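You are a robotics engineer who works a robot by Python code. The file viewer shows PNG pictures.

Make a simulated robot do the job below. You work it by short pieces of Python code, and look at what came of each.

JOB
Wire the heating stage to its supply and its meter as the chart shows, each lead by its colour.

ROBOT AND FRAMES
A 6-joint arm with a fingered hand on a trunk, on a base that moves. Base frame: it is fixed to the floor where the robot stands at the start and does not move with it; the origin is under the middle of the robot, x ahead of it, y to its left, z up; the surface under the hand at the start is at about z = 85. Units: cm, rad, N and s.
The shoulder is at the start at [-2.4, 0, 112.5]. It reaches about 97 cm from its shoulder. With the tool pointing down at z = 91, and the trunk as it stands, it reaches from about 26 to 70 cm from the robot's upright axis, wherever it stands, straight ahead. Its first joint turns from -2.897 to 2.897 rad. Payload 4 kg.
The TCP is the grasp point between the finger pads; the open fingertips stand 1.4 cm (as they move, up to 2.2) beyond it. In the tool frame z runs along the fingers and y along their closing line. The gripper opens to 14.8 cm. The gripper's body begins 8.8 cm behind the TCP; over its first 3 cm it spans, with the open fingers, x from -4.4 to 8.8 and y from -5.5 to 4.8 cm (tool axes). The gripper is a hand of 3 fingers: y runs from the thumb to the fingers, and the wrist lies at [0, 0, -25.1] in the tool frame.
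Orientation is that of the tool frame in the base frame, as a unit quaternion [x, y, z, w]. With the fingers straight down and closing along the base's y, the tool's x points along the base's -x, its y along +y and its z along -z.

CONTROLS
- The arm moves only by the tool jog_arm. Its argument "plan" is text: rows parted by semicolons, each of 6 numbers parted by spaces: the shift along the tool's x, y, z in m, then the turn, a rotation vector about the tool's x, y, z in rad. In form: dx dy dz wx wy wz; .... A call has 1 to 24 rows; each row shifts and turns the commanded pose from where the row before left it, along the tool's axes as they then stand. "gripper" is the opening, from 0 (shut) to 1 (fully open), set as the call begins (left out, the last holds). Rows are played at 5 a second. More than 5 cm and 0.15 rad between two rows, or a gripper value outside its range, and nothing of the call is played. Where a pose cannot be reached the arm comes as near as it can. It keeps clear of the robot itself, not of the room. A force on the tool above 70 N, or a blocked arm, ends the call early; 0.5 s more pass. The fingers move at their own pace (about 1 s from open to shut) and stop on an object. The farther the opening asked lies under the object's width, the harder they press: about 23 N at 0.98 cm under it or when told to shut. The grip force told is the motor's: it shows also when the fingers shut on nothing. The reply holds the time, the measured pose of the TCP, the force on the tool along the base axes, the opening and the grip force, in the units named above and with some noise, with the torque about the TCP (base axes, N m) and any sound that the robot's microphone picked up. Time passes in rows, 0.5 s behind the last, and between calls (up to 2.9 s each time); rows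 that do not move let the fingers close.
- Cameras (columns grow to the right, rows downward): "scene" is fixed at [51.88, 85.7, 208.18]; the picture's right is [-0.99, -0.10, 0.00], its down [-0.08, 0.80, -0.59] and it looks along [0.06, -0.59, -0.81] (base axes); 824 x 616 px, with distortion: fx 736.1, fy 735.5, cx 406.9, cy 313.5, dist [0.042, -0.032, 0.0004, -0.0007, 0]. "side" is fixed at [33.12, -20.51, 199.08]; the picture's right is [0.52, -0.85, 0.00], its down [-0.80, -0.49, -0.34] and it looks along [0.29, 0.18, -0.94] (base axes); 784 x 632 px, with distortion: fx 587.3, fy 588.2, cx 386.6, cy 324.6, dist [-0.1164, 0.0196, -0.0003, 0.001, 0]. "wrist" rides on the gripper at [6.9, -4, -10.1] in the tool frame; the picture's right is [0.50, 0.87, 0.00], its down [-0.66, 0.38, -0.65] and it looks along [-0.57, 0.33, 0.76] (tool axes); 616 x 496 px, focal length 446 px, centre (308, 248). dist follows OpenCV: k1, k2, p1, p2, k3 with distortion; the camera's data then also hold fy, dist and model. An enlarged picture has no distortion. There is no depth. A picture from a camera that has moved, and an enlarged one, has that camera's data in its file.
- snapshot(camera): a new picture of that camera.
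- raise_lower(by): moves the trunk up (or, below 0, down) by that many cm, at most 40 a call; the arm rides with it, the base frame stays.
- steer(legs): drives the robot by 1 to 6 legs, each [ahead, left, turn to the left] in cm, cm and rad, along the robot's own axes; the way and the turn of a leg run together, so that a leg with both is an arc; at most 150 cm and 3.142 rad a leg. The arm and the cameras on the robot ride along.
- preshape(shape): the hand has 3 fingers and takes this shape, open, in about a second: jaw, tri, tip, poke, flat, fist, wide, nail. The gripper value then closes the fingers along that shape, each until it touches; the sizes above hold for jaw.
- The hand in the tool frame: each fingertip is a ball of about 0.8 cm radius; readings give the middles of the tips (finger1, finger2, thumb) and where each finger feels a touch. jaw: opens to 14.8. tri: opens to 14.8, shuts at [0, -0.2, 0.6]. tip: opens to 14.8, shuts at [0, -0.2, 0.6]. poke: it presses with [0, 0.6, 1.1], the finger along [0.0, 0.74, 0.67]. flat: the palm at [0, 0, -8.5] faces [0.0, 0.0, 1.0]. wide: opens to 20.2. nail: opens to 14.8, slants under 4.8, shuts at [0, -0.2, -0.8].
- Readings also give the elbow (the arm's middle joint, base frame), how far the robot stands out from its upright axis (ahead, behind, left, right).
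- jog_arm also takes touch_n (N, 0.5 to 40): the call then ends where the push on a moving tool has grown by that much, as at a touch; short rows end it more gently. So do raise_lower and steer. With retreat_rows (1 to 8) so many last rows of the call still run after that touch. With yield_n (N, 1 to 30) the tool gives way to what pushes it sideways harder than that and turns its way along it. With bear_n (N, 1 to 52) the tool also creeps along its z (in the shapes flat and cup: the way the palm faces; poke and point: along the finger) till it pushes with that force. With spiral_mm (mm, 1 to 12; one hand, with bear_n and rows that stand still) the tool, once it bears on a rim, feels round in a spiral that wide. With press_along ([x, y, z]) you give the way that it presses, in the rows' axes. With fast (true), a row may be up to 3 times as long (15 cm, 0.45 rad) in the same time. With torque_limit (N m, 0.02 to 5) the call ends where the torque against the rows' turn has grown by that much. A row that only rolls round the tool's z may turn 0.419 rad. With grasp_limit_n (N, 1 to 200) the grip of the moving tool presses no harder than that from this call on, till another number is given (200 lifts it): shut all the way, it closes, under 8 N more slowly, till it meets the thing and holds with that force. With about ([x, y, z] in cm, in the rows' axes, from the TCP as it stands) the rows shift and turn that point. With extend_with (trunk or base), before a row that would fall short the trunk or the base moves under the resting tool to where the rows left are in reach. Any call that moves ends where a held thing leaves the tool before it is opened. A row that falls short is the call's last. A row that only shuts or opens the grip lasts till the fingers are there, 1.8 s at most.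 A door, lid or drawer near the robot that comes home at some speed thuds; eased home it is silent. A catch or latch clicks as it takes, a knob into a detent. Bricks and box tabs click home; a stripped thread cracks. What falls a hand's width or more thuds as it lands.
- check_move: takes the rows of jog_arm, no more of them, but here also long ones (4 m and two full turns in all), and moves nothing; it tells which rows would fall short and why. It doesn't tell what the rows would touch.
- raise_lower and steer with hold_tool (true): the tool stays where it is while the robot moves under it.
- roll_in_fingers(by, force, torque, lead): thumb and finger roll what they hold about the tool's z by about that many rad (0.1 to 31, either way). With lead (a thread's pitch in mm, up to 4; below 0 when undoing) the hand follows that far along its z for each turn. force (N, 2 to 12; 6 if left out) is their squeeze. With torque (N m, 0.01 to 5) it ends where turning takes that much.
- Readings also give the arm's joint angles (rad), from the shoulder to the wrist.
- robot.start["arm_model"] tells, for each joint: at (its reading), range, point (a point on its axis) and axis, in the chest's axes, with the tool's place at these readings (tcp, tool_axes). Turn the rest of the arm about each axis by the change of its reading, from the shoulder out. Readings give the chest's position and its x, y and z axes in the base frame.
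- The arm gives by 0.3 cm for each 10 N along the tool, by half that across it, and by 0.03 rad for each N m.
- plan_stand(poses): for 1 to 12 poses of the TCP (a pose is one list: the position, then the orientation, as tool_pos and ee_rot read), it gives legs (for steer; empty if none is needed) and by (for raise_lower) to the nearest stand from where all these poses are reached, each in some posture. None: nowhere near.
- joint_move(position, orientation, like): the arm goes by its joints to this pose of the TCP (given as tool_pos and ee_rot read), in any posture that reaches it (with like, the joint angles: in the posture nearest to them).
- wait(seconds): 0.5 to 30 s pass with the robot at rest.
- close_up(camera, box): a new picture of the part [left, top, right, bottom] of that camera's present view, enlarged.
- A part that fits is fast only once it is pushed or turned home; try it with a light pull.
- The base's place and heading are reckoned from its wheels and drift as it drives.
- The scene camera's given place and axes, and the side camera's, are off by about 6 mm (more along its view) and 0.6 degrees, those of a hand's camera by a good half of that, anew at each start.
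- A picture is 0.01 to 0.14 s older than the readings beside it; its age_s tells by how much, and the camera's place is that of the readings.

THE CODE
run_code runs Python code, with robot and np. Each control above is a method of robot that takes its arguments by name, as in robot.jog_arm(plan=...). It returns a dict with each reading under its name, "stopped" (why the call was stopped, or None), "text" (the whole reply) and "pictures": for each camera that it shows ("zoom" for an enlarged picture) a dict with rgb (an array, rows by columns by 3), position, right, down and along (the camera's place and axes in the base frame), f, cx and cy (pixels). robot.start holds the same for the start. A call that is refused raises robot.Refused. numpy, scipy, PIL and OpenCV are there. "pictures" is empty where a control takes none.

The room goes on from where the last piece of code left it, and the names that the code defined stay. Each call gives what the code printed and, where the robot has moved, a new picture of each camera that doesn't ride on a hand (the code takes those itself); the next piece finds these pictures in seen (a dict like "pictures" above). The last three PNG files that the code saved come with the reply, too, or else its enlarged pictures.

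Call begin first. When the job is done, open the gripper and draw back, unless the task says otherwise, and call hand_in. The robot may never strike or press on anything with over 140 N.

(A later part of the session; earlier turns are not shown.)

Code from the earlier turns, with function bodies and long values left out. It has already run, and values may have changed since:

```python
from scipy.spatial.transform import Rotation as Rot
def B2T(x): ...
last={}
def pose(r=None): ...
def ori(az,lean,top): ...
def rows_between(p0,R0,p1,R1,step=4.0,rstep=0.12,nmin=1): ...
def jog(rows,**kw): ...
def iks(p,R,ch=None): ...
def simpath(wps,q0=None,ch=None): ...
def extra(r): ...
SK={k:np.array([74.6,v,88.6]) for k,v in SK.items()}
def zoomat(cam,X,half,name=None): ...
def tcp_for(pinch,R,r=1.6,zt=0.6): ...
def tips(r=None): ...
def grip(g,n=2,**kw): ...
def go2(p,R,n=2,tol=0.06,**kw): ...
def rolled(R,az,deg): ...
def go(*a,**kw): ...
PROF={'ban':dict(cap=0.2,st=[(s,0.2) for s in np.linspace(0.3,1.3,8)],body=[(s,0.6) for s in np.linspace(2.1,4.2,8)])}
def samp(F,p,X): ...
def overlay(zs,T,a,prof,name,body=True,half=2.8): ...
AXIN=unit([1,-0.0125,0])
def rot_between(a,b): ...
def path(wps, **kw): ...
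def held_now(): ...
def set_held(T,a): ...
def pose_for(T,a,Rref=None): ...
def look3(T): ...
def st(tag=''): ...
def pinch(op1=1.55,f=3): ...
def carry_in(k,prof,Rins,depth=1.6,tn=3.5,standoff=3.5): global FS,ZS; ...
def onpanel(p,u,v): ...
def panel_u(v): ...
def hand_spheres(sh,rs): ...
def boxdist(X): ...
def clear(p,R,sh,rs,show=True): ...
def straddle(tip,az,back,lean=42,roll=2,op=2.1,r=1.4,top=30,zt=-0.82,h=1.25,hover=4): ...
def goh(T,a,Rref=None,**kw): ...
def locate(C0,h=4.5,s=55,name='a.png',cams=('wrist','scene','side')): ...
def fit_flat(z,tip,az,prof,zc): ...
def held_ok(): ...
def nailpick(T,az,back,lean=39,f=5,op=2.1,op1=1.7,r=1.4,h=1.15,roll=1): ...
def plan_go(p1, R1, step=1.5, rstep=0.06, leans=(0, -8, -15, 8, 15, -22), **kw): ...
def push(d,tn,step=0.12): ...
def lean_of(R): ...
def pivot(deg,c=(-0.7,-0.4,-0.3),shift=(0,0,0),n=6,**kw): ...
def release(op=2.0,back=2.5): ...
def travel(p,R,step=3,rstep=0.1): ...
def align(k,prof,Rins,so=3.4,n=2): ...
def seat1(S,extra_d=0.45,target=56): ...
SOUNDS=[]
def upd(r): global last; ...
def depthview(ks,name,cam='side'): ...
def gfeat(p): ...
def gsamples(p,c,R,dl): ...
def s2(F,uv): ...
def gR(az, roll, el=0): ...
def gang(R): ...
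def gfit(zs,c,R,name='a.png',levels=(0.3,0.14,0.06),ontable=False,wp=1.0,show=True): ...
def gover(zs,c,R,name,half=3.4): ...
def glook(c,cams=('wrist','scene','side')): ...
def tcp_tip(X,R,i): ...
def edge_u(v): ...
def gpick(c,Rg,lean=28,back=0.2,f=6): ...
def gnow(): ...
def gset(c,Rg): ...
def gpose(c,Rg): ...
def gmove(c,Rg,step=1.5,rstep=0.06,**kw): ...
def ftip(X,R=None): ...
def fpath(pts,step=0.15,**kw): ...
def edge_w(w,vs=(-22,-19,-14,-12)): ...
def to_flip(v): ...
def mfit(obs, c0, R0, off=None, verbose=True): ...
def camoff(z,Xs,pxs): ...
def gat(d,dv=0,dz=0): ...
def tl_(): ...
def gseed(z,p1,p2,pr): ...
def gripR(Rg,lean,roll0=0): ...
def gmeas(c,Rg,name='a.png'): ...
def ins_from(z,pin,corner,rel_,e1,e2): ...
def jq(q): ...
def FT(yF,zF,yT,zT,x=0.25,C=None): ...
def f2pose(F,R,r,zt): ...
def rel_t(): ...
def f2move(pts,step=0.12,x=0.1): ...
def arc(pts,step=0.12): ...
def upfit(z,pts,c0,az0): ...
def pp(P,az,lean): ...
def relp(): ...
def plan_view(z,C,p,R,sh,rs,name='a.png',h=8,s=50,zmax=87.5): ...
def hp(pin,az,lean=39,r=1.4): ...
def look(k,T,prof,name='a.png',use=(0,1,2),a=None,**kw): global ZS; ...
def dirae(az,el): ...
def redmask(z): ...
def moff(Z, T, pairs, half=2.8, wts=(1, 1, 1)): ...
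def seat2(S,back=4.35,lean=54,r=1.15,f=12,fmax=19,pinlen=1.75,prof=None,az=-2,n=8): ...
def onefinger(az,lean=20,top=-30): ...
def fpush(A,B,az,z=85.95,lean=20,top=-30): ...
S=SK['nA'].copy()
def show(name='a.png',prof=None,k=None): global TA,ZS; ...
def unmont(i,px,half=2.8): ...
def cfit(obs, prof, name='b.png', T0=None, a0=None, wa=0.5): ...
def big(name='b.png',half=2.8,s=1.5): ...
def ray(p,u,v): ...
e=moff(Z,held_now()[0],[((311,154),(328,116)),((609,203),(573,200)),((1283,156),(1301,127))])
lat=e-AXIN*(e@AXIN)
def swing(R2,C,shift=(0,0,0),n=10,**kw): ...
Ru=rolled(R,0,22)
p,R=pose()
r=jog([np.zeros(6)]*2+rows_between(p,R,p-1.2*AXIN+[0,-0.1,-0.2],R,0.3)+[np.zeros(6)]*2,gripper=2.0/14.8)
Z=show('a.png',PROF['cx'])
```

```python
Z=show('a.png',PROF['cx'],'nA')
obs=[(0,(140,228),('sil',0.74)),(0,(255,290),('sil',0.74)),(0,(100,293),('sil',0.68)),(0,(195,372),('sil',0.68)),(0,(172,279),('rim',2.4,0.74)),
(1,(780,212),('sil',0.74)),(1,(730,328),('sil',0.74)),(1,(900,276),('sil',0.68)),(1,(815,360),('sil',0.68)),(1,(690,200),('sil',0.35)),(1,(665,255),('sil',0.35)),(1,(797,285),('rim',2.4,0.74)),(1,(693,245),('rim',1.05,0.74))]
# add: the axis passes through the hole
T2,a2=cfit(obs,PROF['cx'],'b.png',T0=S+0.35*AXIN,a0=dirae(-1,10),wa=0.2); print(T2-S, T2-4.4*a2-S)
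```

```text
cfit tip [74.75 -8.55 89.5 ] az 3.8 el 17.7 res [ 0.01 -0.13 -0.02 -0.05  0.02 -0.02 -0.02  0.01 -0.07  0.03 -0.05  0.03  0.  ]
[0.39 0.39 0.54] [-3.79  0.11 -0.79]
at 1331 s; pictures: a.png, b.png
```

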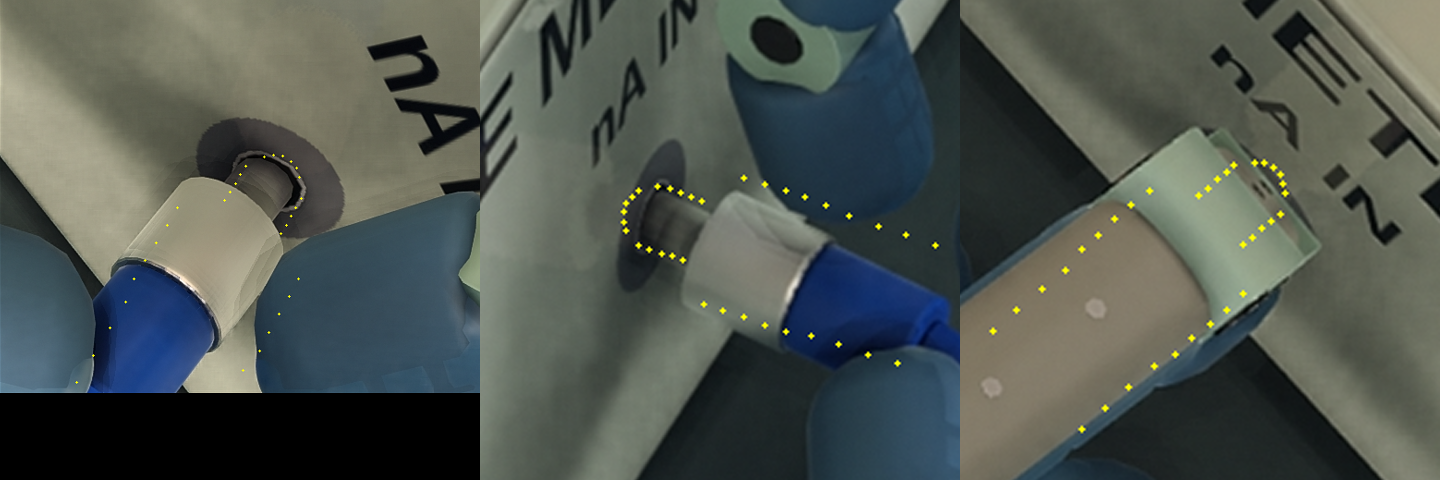

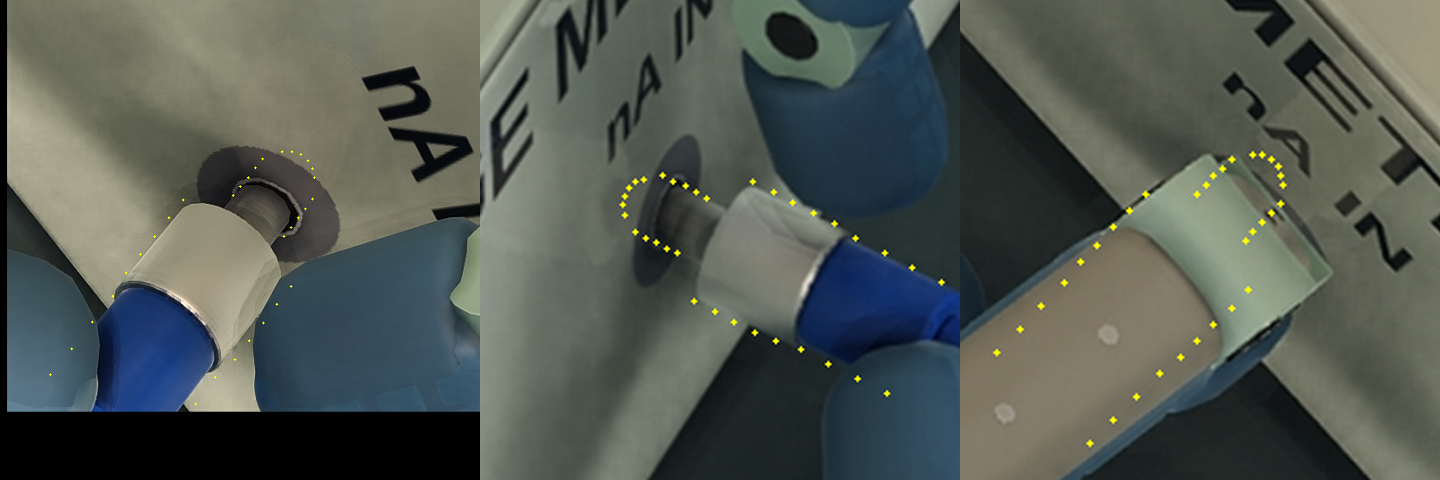

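```python
R=ori(-2,58,30)
pt=tcp_for(S-3.95*AXIN+[0,0,-0.95],R,1.15,-0.82)
go2(pt,R,step=0.3,rstep=0.02,n=1); print(tips()-S)
grip(0,6,grasp_limit_n=5); print(tips()-S); held_ok()
p,R=pose(); path([(p+[0.05,0,0.85],R,0.12,1)]); st('raised'); print(tips()-S)
set_held(S+0.4*AXIN,AXIN); Z=show('a.png',PROF['cx'])
```

```text
go2 err [-0.1   0.3  -0.04] ang 0.008 F [-0.13  0.06 -0.9 ] []
[[-2.85  0.29  1.04]
 [-4.25 -1.19 -1.21]
 [-4.18  1.9  -1.29]]
grip 1.03 4.7 [[0.99, 0.57, -1.03], [-1.07, 0.64, -0.86], [0.0, -1.36, -0.86]] F [-1.27  0.08 -0.08] ['touch: [[0.47, 0.3, -0.14], [-0.69, 0.24, -0.1], [-0.05, -0.82, -0.08]]']
[[-3.37  0.33  0.61]
 [-4.19 -0.74 -0.97]
 [-4.16  1.53 -1.03]]
raised t 1337.4 tip [74.46 -8.7  88.48] op 1.01 4.8 F [-4.36  0.44 -1.3 ] [[0.39, 0.14, -0.18], [-0.7, 0.18, -0.1], [0.13, -0.83, -0.31]] None
[[-3.41  0.05  1.15]
 [-4.18 -0.96 -0.2 ]
 [-4.16  1.31 -0.25]]
at 1337 s; pictures: scene, side, a.png
```

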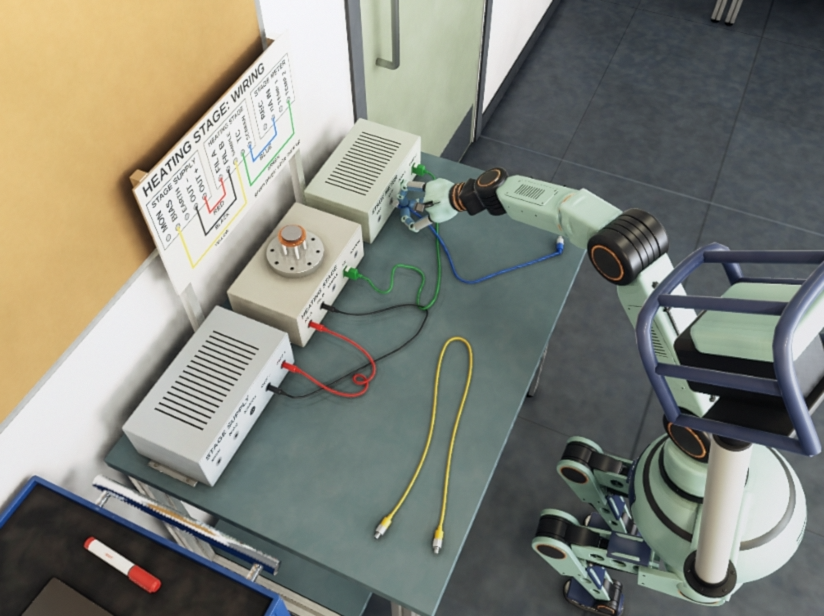

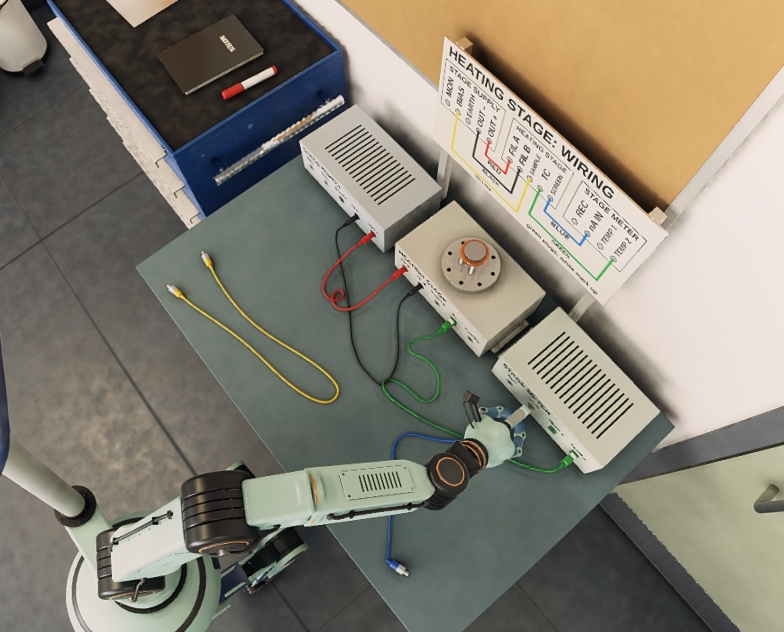

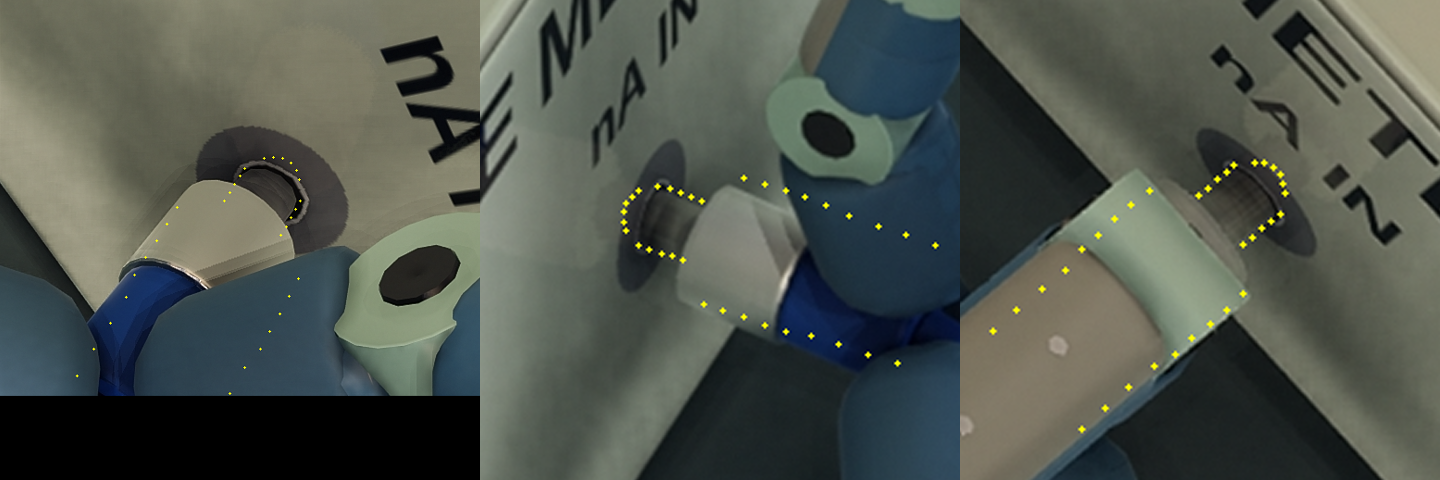

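```python
def pushhome(S,fmax=19,n=7,first=0.3,stp=0.25):
    p0=pose()[0]; n0=len(SOUNDS); after=0
    for i in range(n):
        p,R=pose(); rr=jog(rows_between(p,R,p+(first if i<1 else stp)*AXIN,R,0.1)+[np.zeros(6)]*3,touch_n=16)
        F=B2T(rr.get('mean force',rr['force'])); print(pose()[0]-p0,F,rr['opening'],extra(rr)[1:])
        if len(SOUNDS)>n0: after+=1
        if F[0]<-fmax or after>=2: break
    print(tips()-S)
p,R=pose(); jog(rows_between(p,R,p+[0,-0.15,0.15],R,0.1))
grip(0,4,grasp_limit_n=12); print(tips()-S)
pushhome(S)
set_held(S+1.05*AXIN,AXIN); Z=show('a.png',PROF['cx'])
```

```text
grip 0.69 12.0 [[0.47, 0.23, -1.22], [-0.82, 0.62, -0.88], [-0.04, -1.07, -0.83]] F [-4.42  0.38 -0.53] ['touch: [-, [-0.49, 0.09, -0.4], [-0.12, -0.65, -0.43]]']
[[-3.87  0.02  1.1 ]
 [-4.1  -0.96  0.14]
 [-4.09  0.9  -0.03]]
[ 0.16 -0.09  0.16] [-9.04 -0.29 -0.43] 0.68 []
[0.18 0.05 0.1 ] [-11.79  -0.23  -0.33] 0.69 []
   >>> 1343.8 heard: snap
[ 0.52 -0.04  0.07] [-8.77 -0.66  0.08] 0.68 ['heard: snap']
[ 0.55 -0.07  0.27] [-14.38   0.37  -0.27] 0.74 []
[[-3.32 -0.06  1.37]
 [-3.75 -0.97  0.22]
 [-3.61  0.86  0.33]]
at 1345 s; pictures: scene, side, a.png
```

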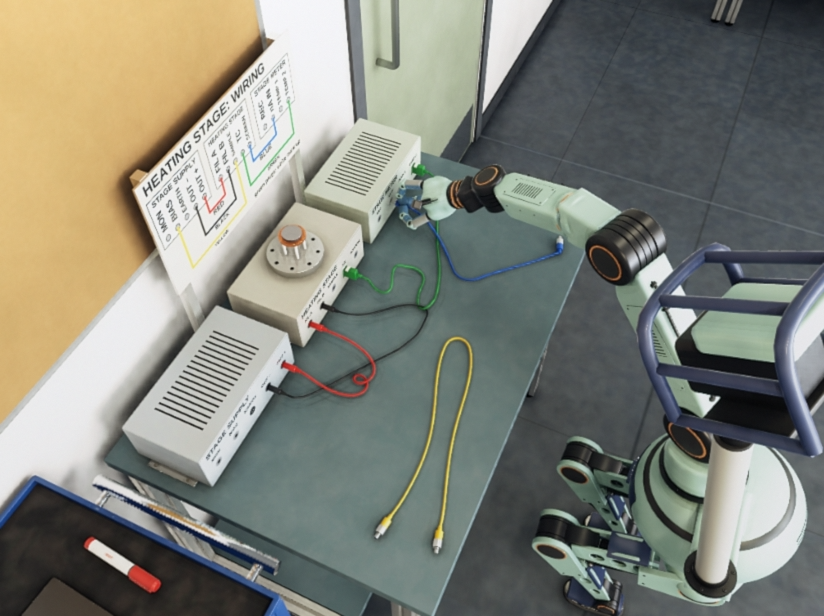

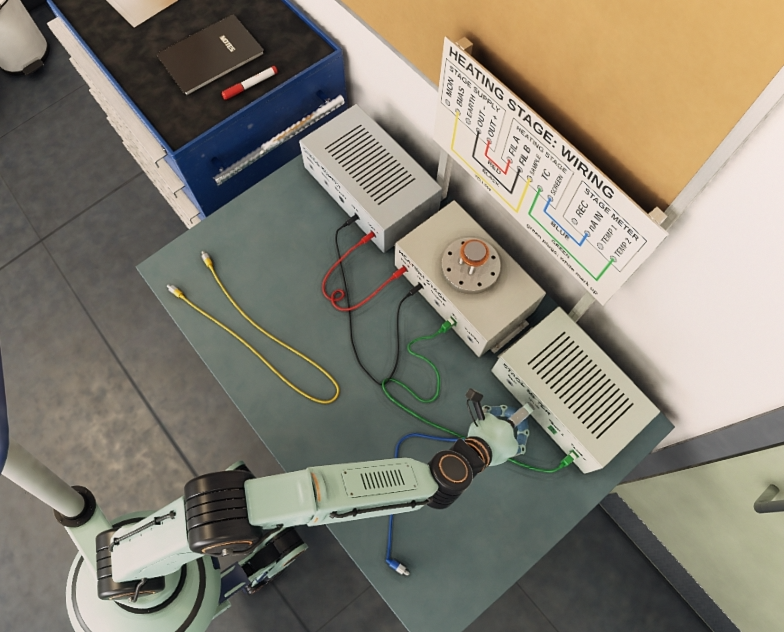

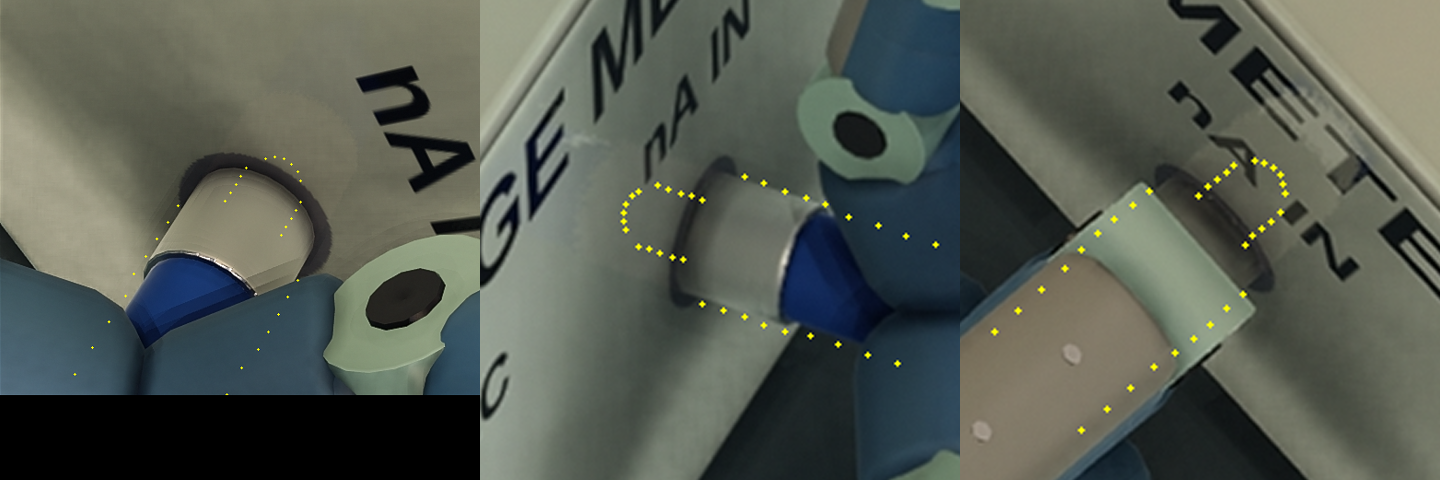

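```python
release(2.4,2.5)
p,R=pose(); go(p+[-3,0,4],R,step=1.5,quiet=True)
depthview(['nA'],'b.png',cam='scene')
zz=locate([36,-13,85.72],h=6,s=42,cams=('scene','side'))
zoomat('side',[52,-3,85.5],25,'c.png')
```

```text
at 1350 s; pictures: scene, side, b.png, a.png, c.png
```

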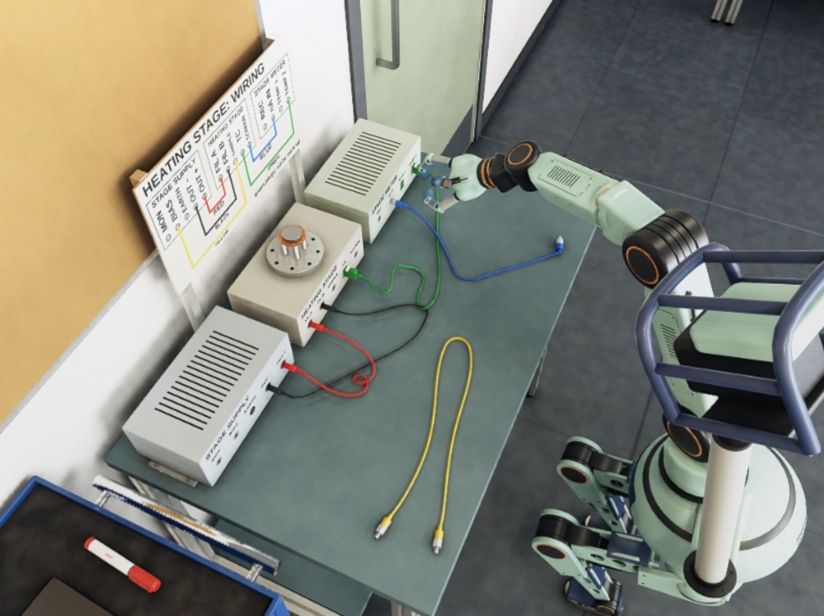

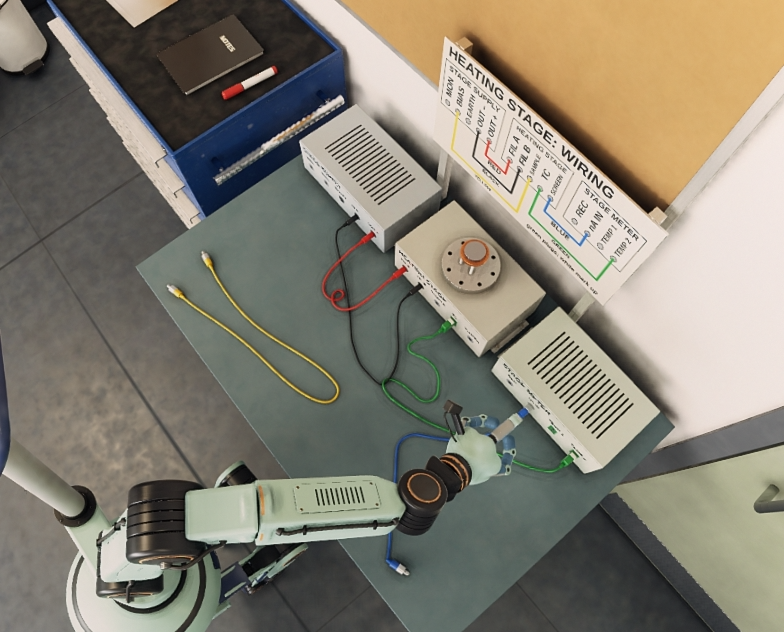

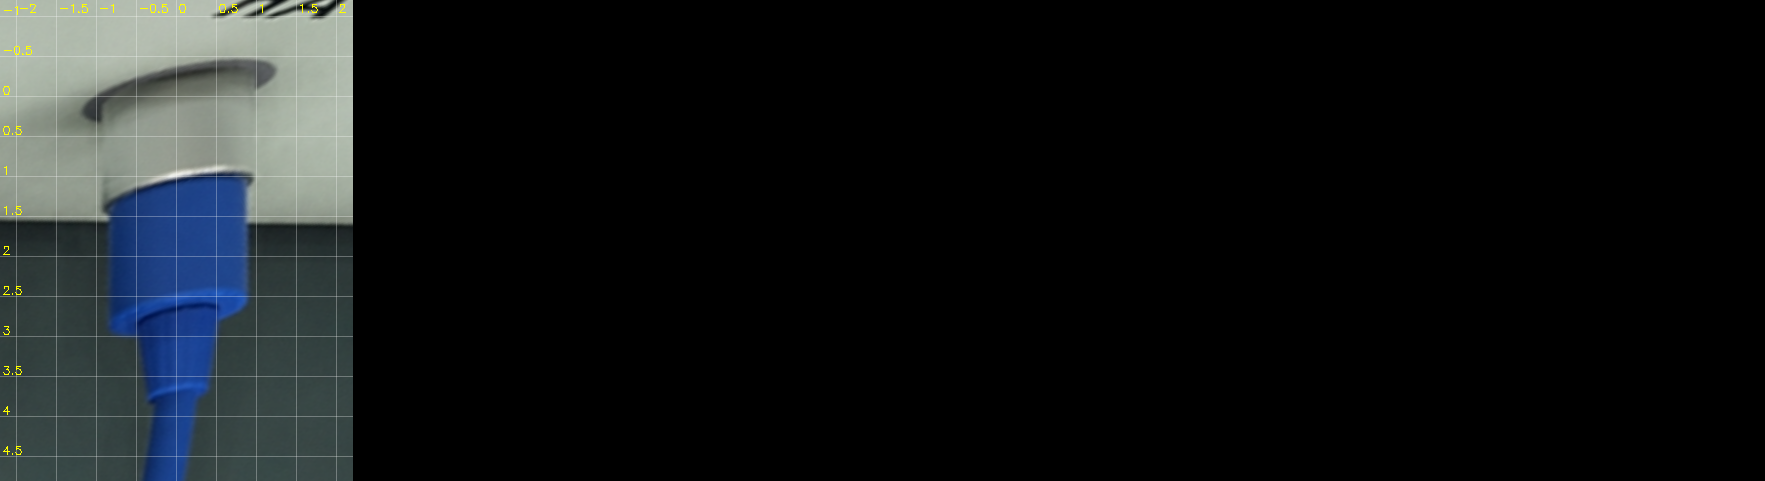

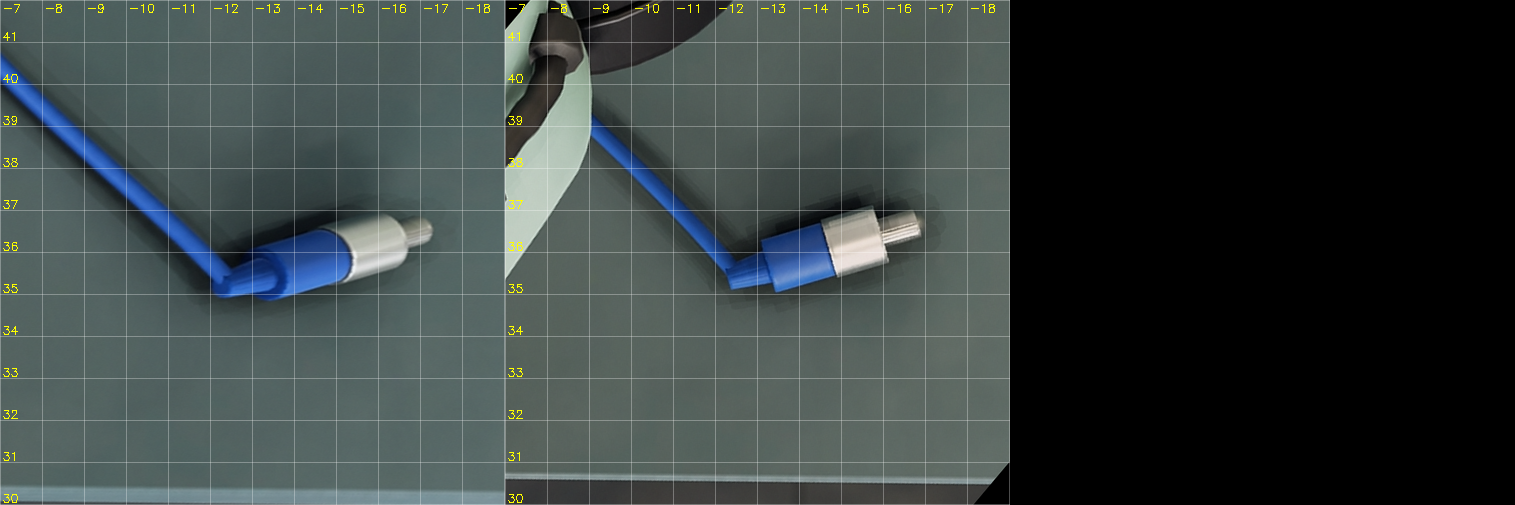

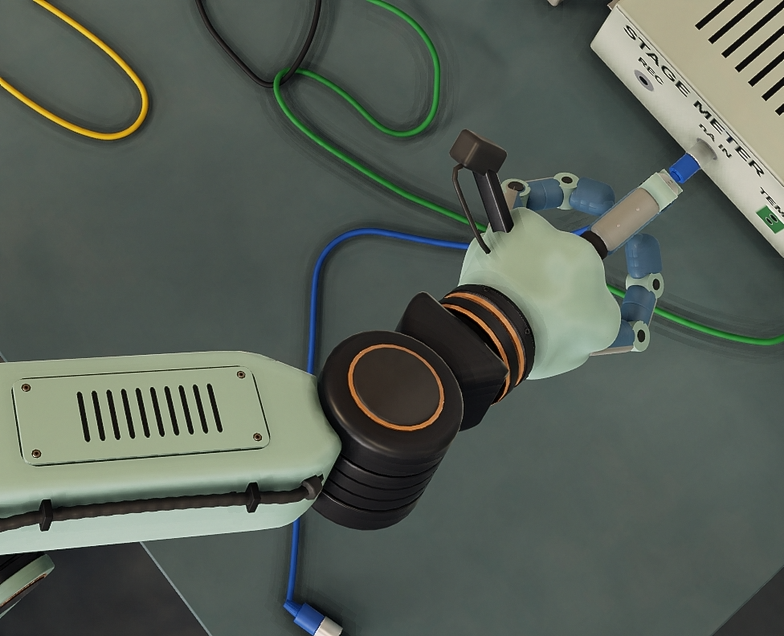

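```python
PROF['cx']={'cap':0.3,'st':[(x,0.35) for x in np.linspace(0.3,0.85,5)],'body':[(x,0.72) for x in np.linspace(1.25,2.3,5)]+[(x,0.66) for x in np.linspace(2.6,3.7,4)]}
print([(q.round(2),ok) for q,ok in iks(*hp([35.8,-13.7,86.2],-75,43))])
wps=[hp([56,-10,98],-25,35),hp([35.8,-13.7,92.5],-75,35)]
ok,qs=simpath(wps+[hp([35.8,-13.7,86.2],-75,43),hp([35.8,-13.7,90],-75,43),hp([50,-8,93],-45,43),hp([62,6,94],-10,43),hp([68,8.5,89.2],0,45)]); print(ok,np.abs(np.diff(qs,axis=0)).max(),qs.min(0),qs.max(0))
assert ok
grip(8/14.8,4,grasp_limit_n=200)
for w_ in wps: go(w_[0],w_[1],step=3,rstep=0.1,quiet=True)
zz=locate([36,-14.5,85.72],h=4,s=62)
```

```text
[(array([ 0.5 , -0.12,  0.  ,  2.18,  2.19, -0.52, -0.47]), True), (array([ 0.5 , -0.11,  0.  ,  2.18, -0.95,  0.52,  2.67]), True)]
True 0.12464557994585501 [ 0.19 -0.17  0.    1.44 -0.95  0.38 -0.29] [0.6  0.25 0.   2.18 1.22 0.77 2.67]
grip 8.06 0.0 [[4.15, 2.49, 0.59], [-4.14, 2.42, 0.63], [-0.04, -4.87, 0.67]] F [-0.02  0.02  0.02] []
at 1355 s; pictures: scene, side, a.png
```

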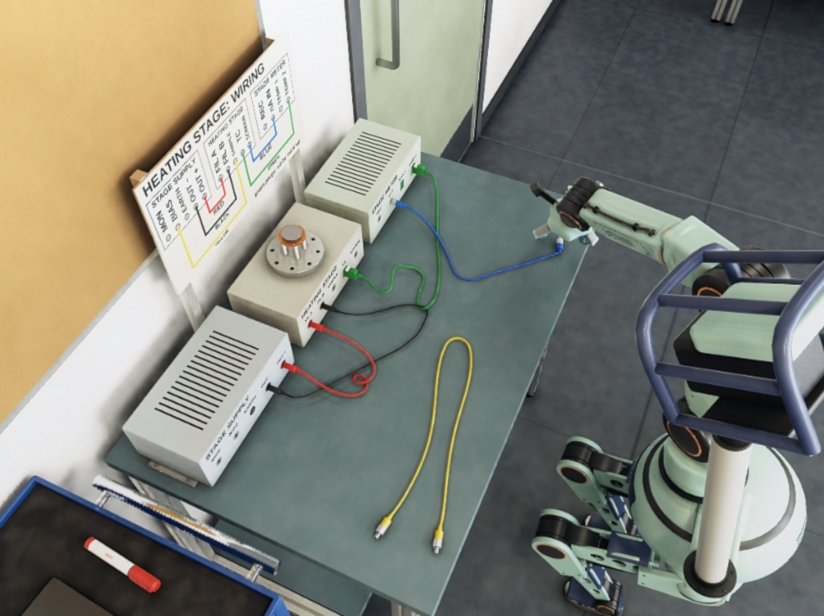

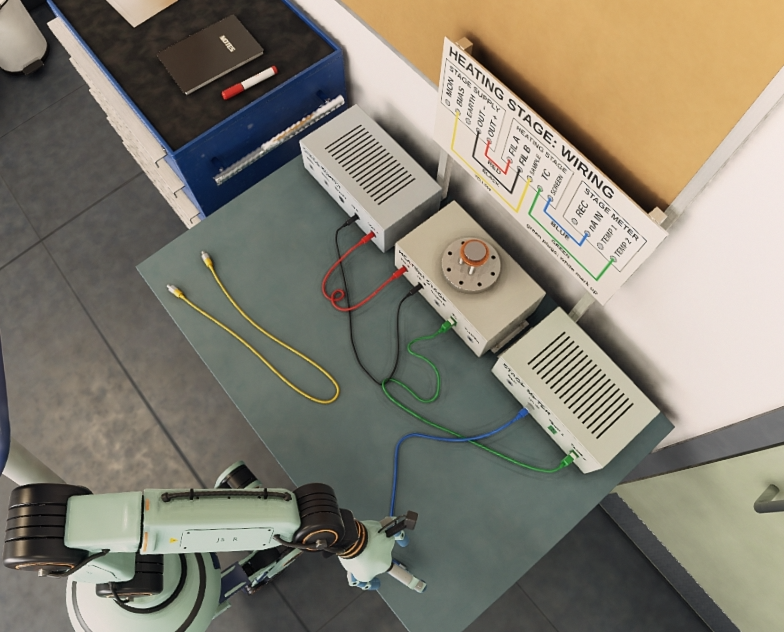

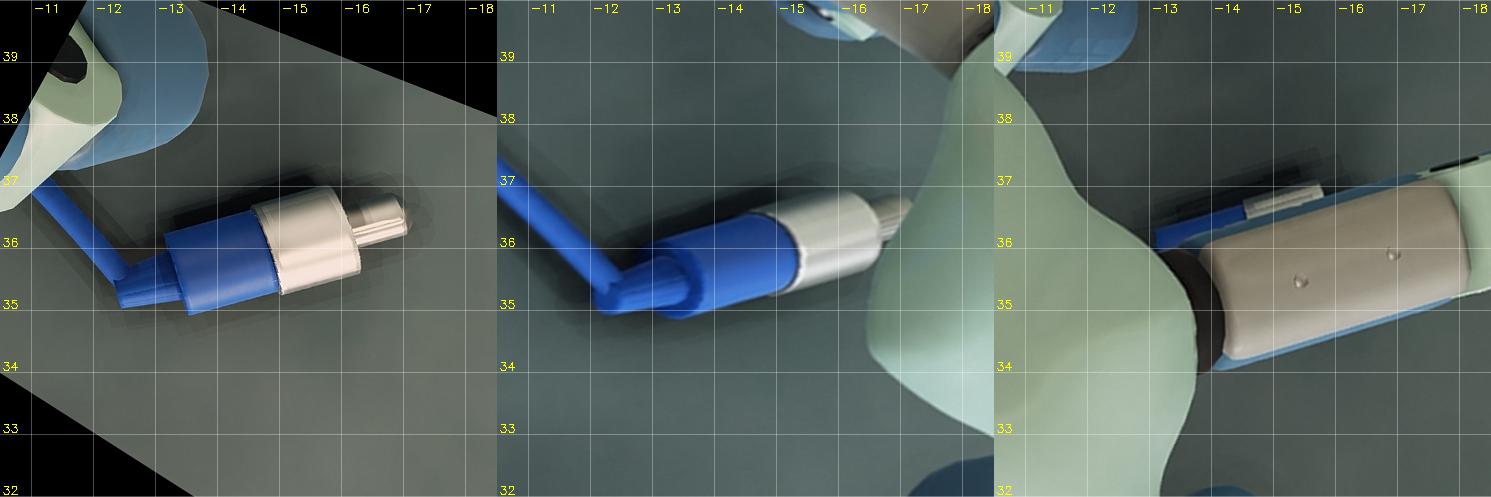

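```python
T=np.array([36.56,-17.15,85.72]); az=-75.2
S=SK['SCREEN'].copy()
grip(2.5/14.8,6,grasp_limit_n=200)
nailpick(T,az,3.5,lean=43,op=2.5,op1=2.05,r=1.55,h=1.25)
pt,Rt=pose_for(S-2.4*AXIN,AXIN,rolled(ori(0,45,30),0,-12))
wps=[hp([46,-7,94],-50,43),hp([58,6,96],-12,43),(pt+[-1,0,4],Rt),(pt,Rt)]
ok,qs=simpath(wps); print(ok,np.abs(np.diff(qs,axis=0)).max(),qs[-1]); assert ok
path([(w[0],w[1],2.2,0.1) for w in wps]); st('carried')
Z=show('a.png',PROF['cx'],'SCREEN'); big('b.png')
```

```text
grip 2.52 0.1 [[1.73, 1.0, -0.82], [-1.8, 0.95, -0.81], [0.03, -2.16, -0.82]] F [0.2  0.14 0.08] []
clear box 30.75 cam table -0.14 f20
go2 err [-0.21  0.04  0.13] ang 0.003 F [ 0.03  0.22 -1.1 ] []
STOP stopped in row 12: the force on the tool changed by as much as was asked; the commanded pose now lies on the row's line, as far along as the tool got
[[ 35.92 -15.49   3.22]
 [ 33.71 -13.83   1.16]
 [ 37.05 -12.95   1.24]] ['touch: [-, [-4.15, 1.79, -0.76], -]']
bear [ 35.67 -14.55  86.07] [[1.51, 0.87, -0.81], [-1.46, 1.03, -0.88], [-0.06, -1.8, -0.78]] [87.85 86.18 86.02] [-0.04  0.37  1.5 ] 0.1 ['touch: [-, [-3.83, 1.72, -0.93], [-0.46, -4.28, -0.79]]', 'stopped in row 3: the held thing left the tool; the commanded pose is now the measured one']
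grip 0.96 3.6 [[0.45, 0.29, -1.07], [-1.23, 0.9, -0.77], [0.03, -1.46, -0.78]] F [0.16 0.   2.  ] ['touch: [[-0.22, 0.0, -0.35], [-0.97, 0.15, -0.07], [-0.51, -0.95, -0.08]]']
lifted t 1369.3 tip [ 36.73 -17.24  89.24] op 0.77 2.9 F [ 0.22 -0.03  0.  ] [None, [-0.87, 0.19, -0.42], [-0.48, -0.85, -0.46]] None
[[0.37, 0.3, -1.07], [-1.01, 0.82, -0.79], [-0.02, -1.38, -0.86]]
True 0.052812563272685686 [ 0.1   0.26  0.    1.51 -0.23  0.38  1.07]
Traceback (most recent call last):
  File "code277", line 8, in <module>
    path([(w[0],w[1],2.2,0.1) for w in wps]); st('carried')
    ~~~~^^^^^^^^^^^^^^^^^^^^^^^^^^^^^^^^^^^^
  File "code42", line 14, in path
    if r['stopped'] and 'touch_n' not in kw: raise Short(r['stopped'])
                                             ^^^^^^^^^^^^^^^^^^^^^^^^^
Short: stopped in row 20: the held thing left the tool; the commanded pose is now the measured one
at 1373 s; pictures: scene, side
```

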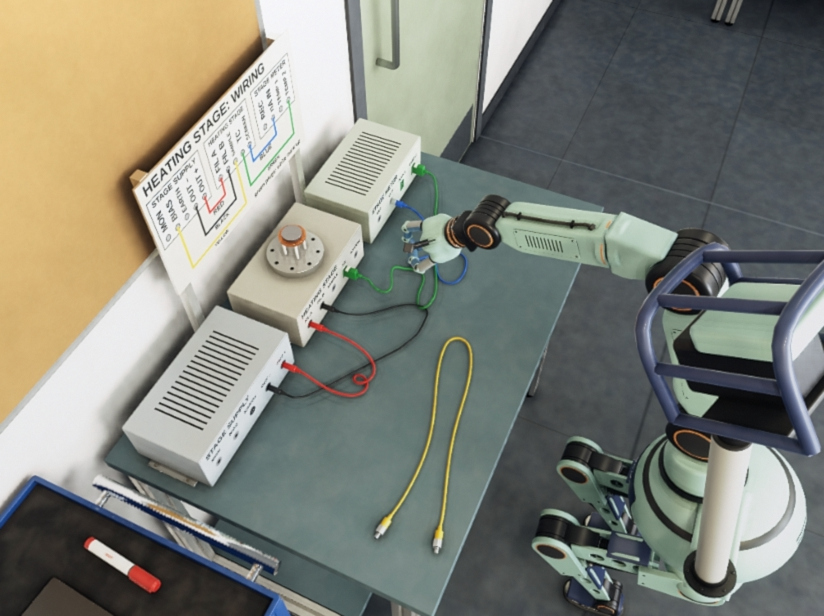

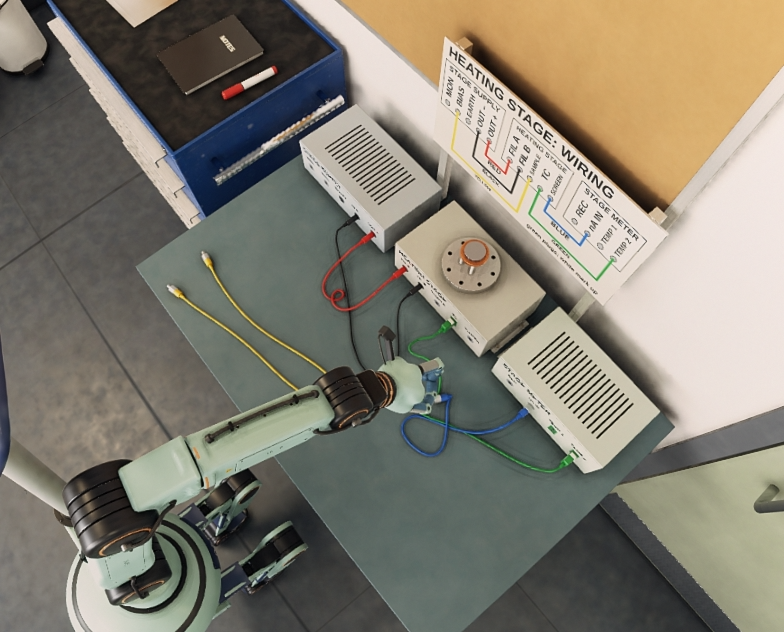

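```python
print(last['text'][-300:], SOUNDS[-2:], pose()[0])
grip(8/14.8,5,grasp_limit_n=200)
p,R=pose(); go(p+[-4,10,6],R,step=2,quiet=True)
zoomat('side',[60,0,86],14,'b.png'); zoomat('scene',[60,0,86],14,'c.png')
zz=locate([62,3,85.72],h=6,s=42,cams=('scene','side'))
```

```text
.0]
robot x, y, heading: [5.24, 15.77, -0.32]
stands out: [64.7, 31.1, 35.9, 26.0]
chest position: [1.1, 17.49, 87.95]
chest axes: [[0.9207, -0.3059, -0.2425], [0.3153, 0.949, 0.0], [0.2301, -0.0764, 0.9702]]
stopped in row 20: the held thing left the tool; the commanded pose is now the measured one [(1254.5, 'heard: snap'), (1343.8, 'heard: snap')] [62.4   6.65 94.92]
grip 7.95 0.1 [[4.09, 2.36, 0.61], [-4.16, 2.47, 0.64], [0.01, -4.83, 0.59]] F [ 0.03  0.11 -0.14] []
at 1377 s; pictures: scene, side, b.png, c.png, a.png
```

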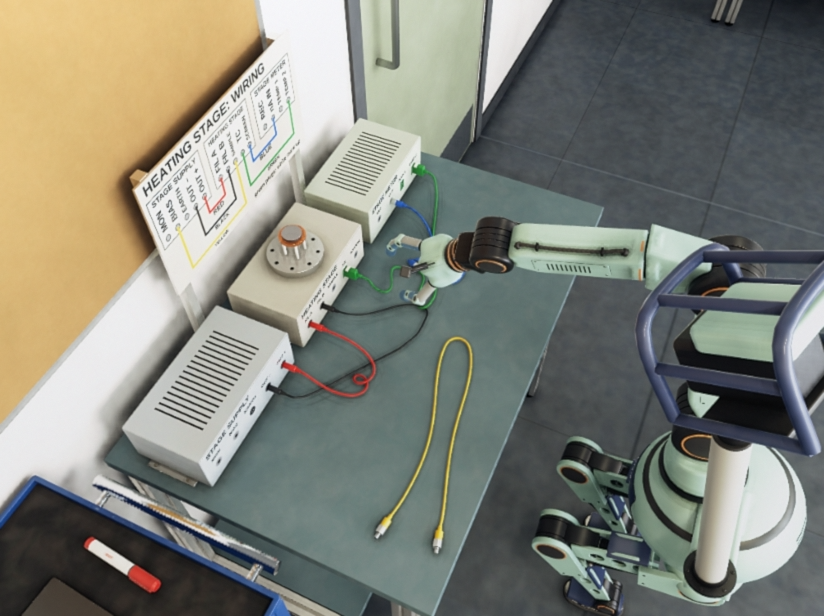

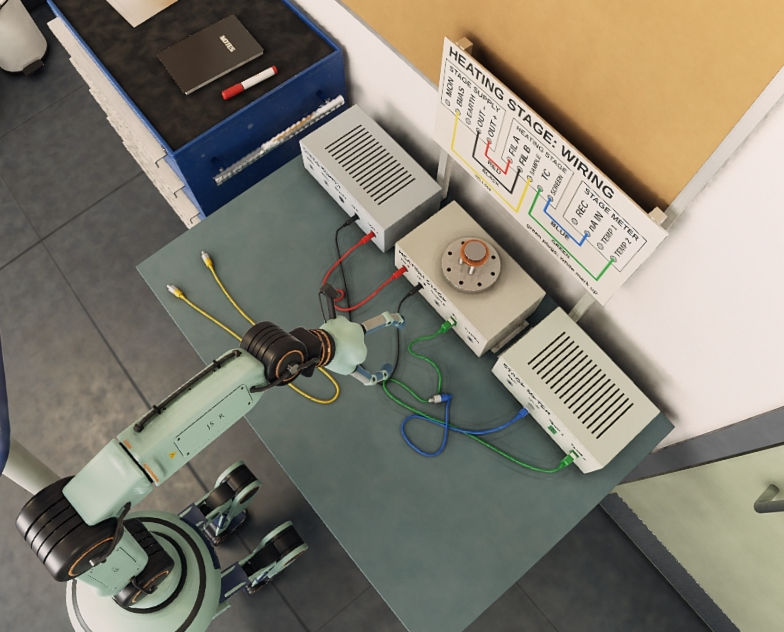

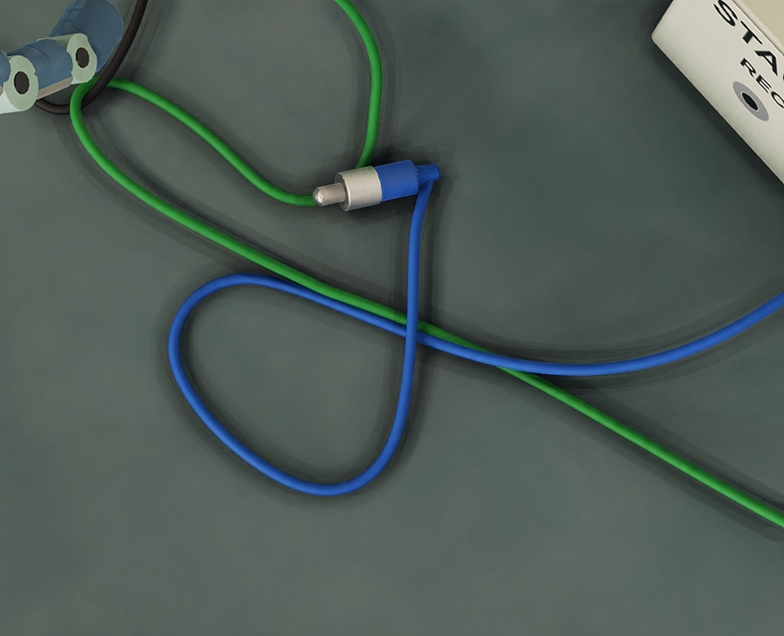

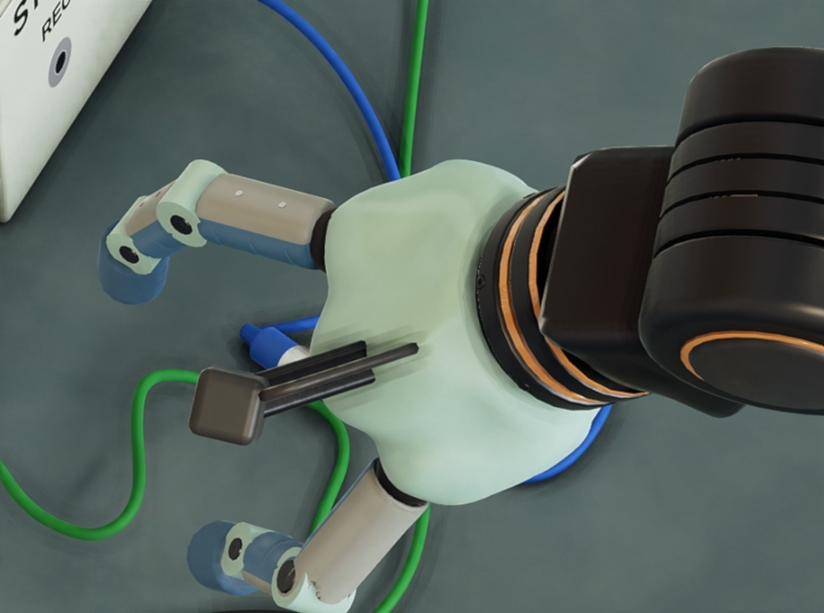

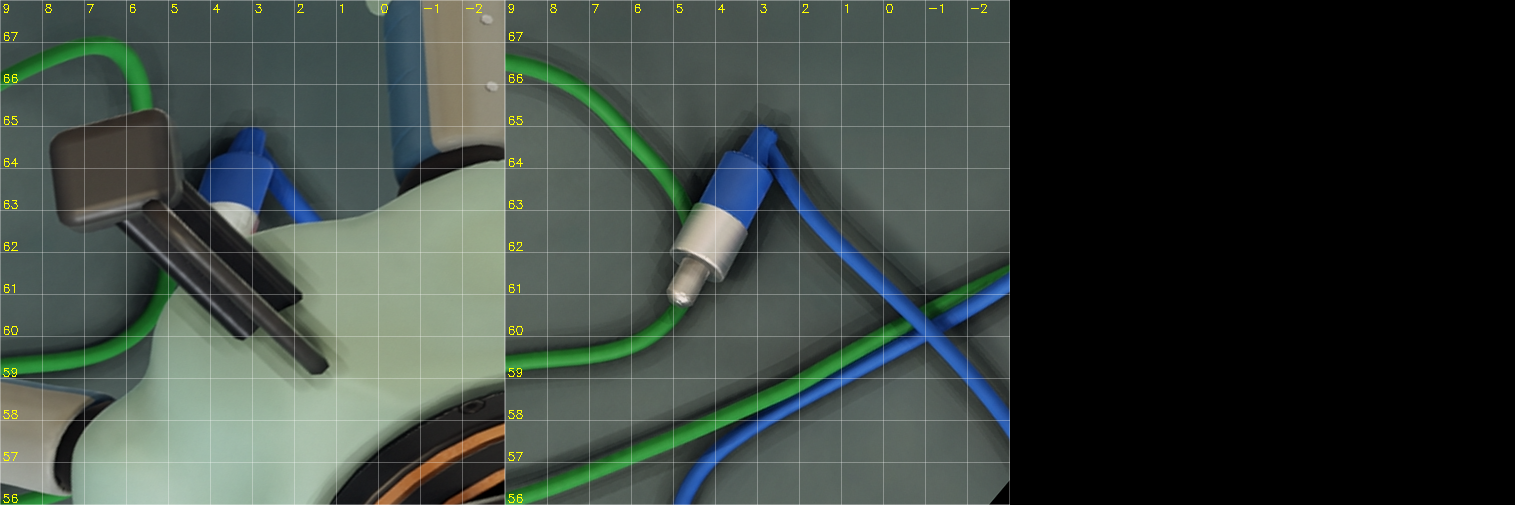

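```python
Rv=ori(-27,22,30); pv=tcp_for([63.7,3.3,92.5],Rv,1.4,-0.82)
print([(q.round(2),ok) for q,ok in iks(pv,Rv)])
go(pv,Rv,step=2.5,rstep=0.1,quiet=True)
zz=locate([63,3.8,85.8],h=4,s=62)
zoomat('wrist',[63,3.8,85.8],4.5,'b.png')
```

```text
[(array([ 0.2 ,  0.35,  0.  ,  1.12,  3.07, -1.06, -1.78]), False), (array([ 0.2 ,  0.35,  0.  ,  1.12, -0.07,  1.06,  1.36]), True)]
at 1379 s; pictures: scene, side, a.png, b.png
```

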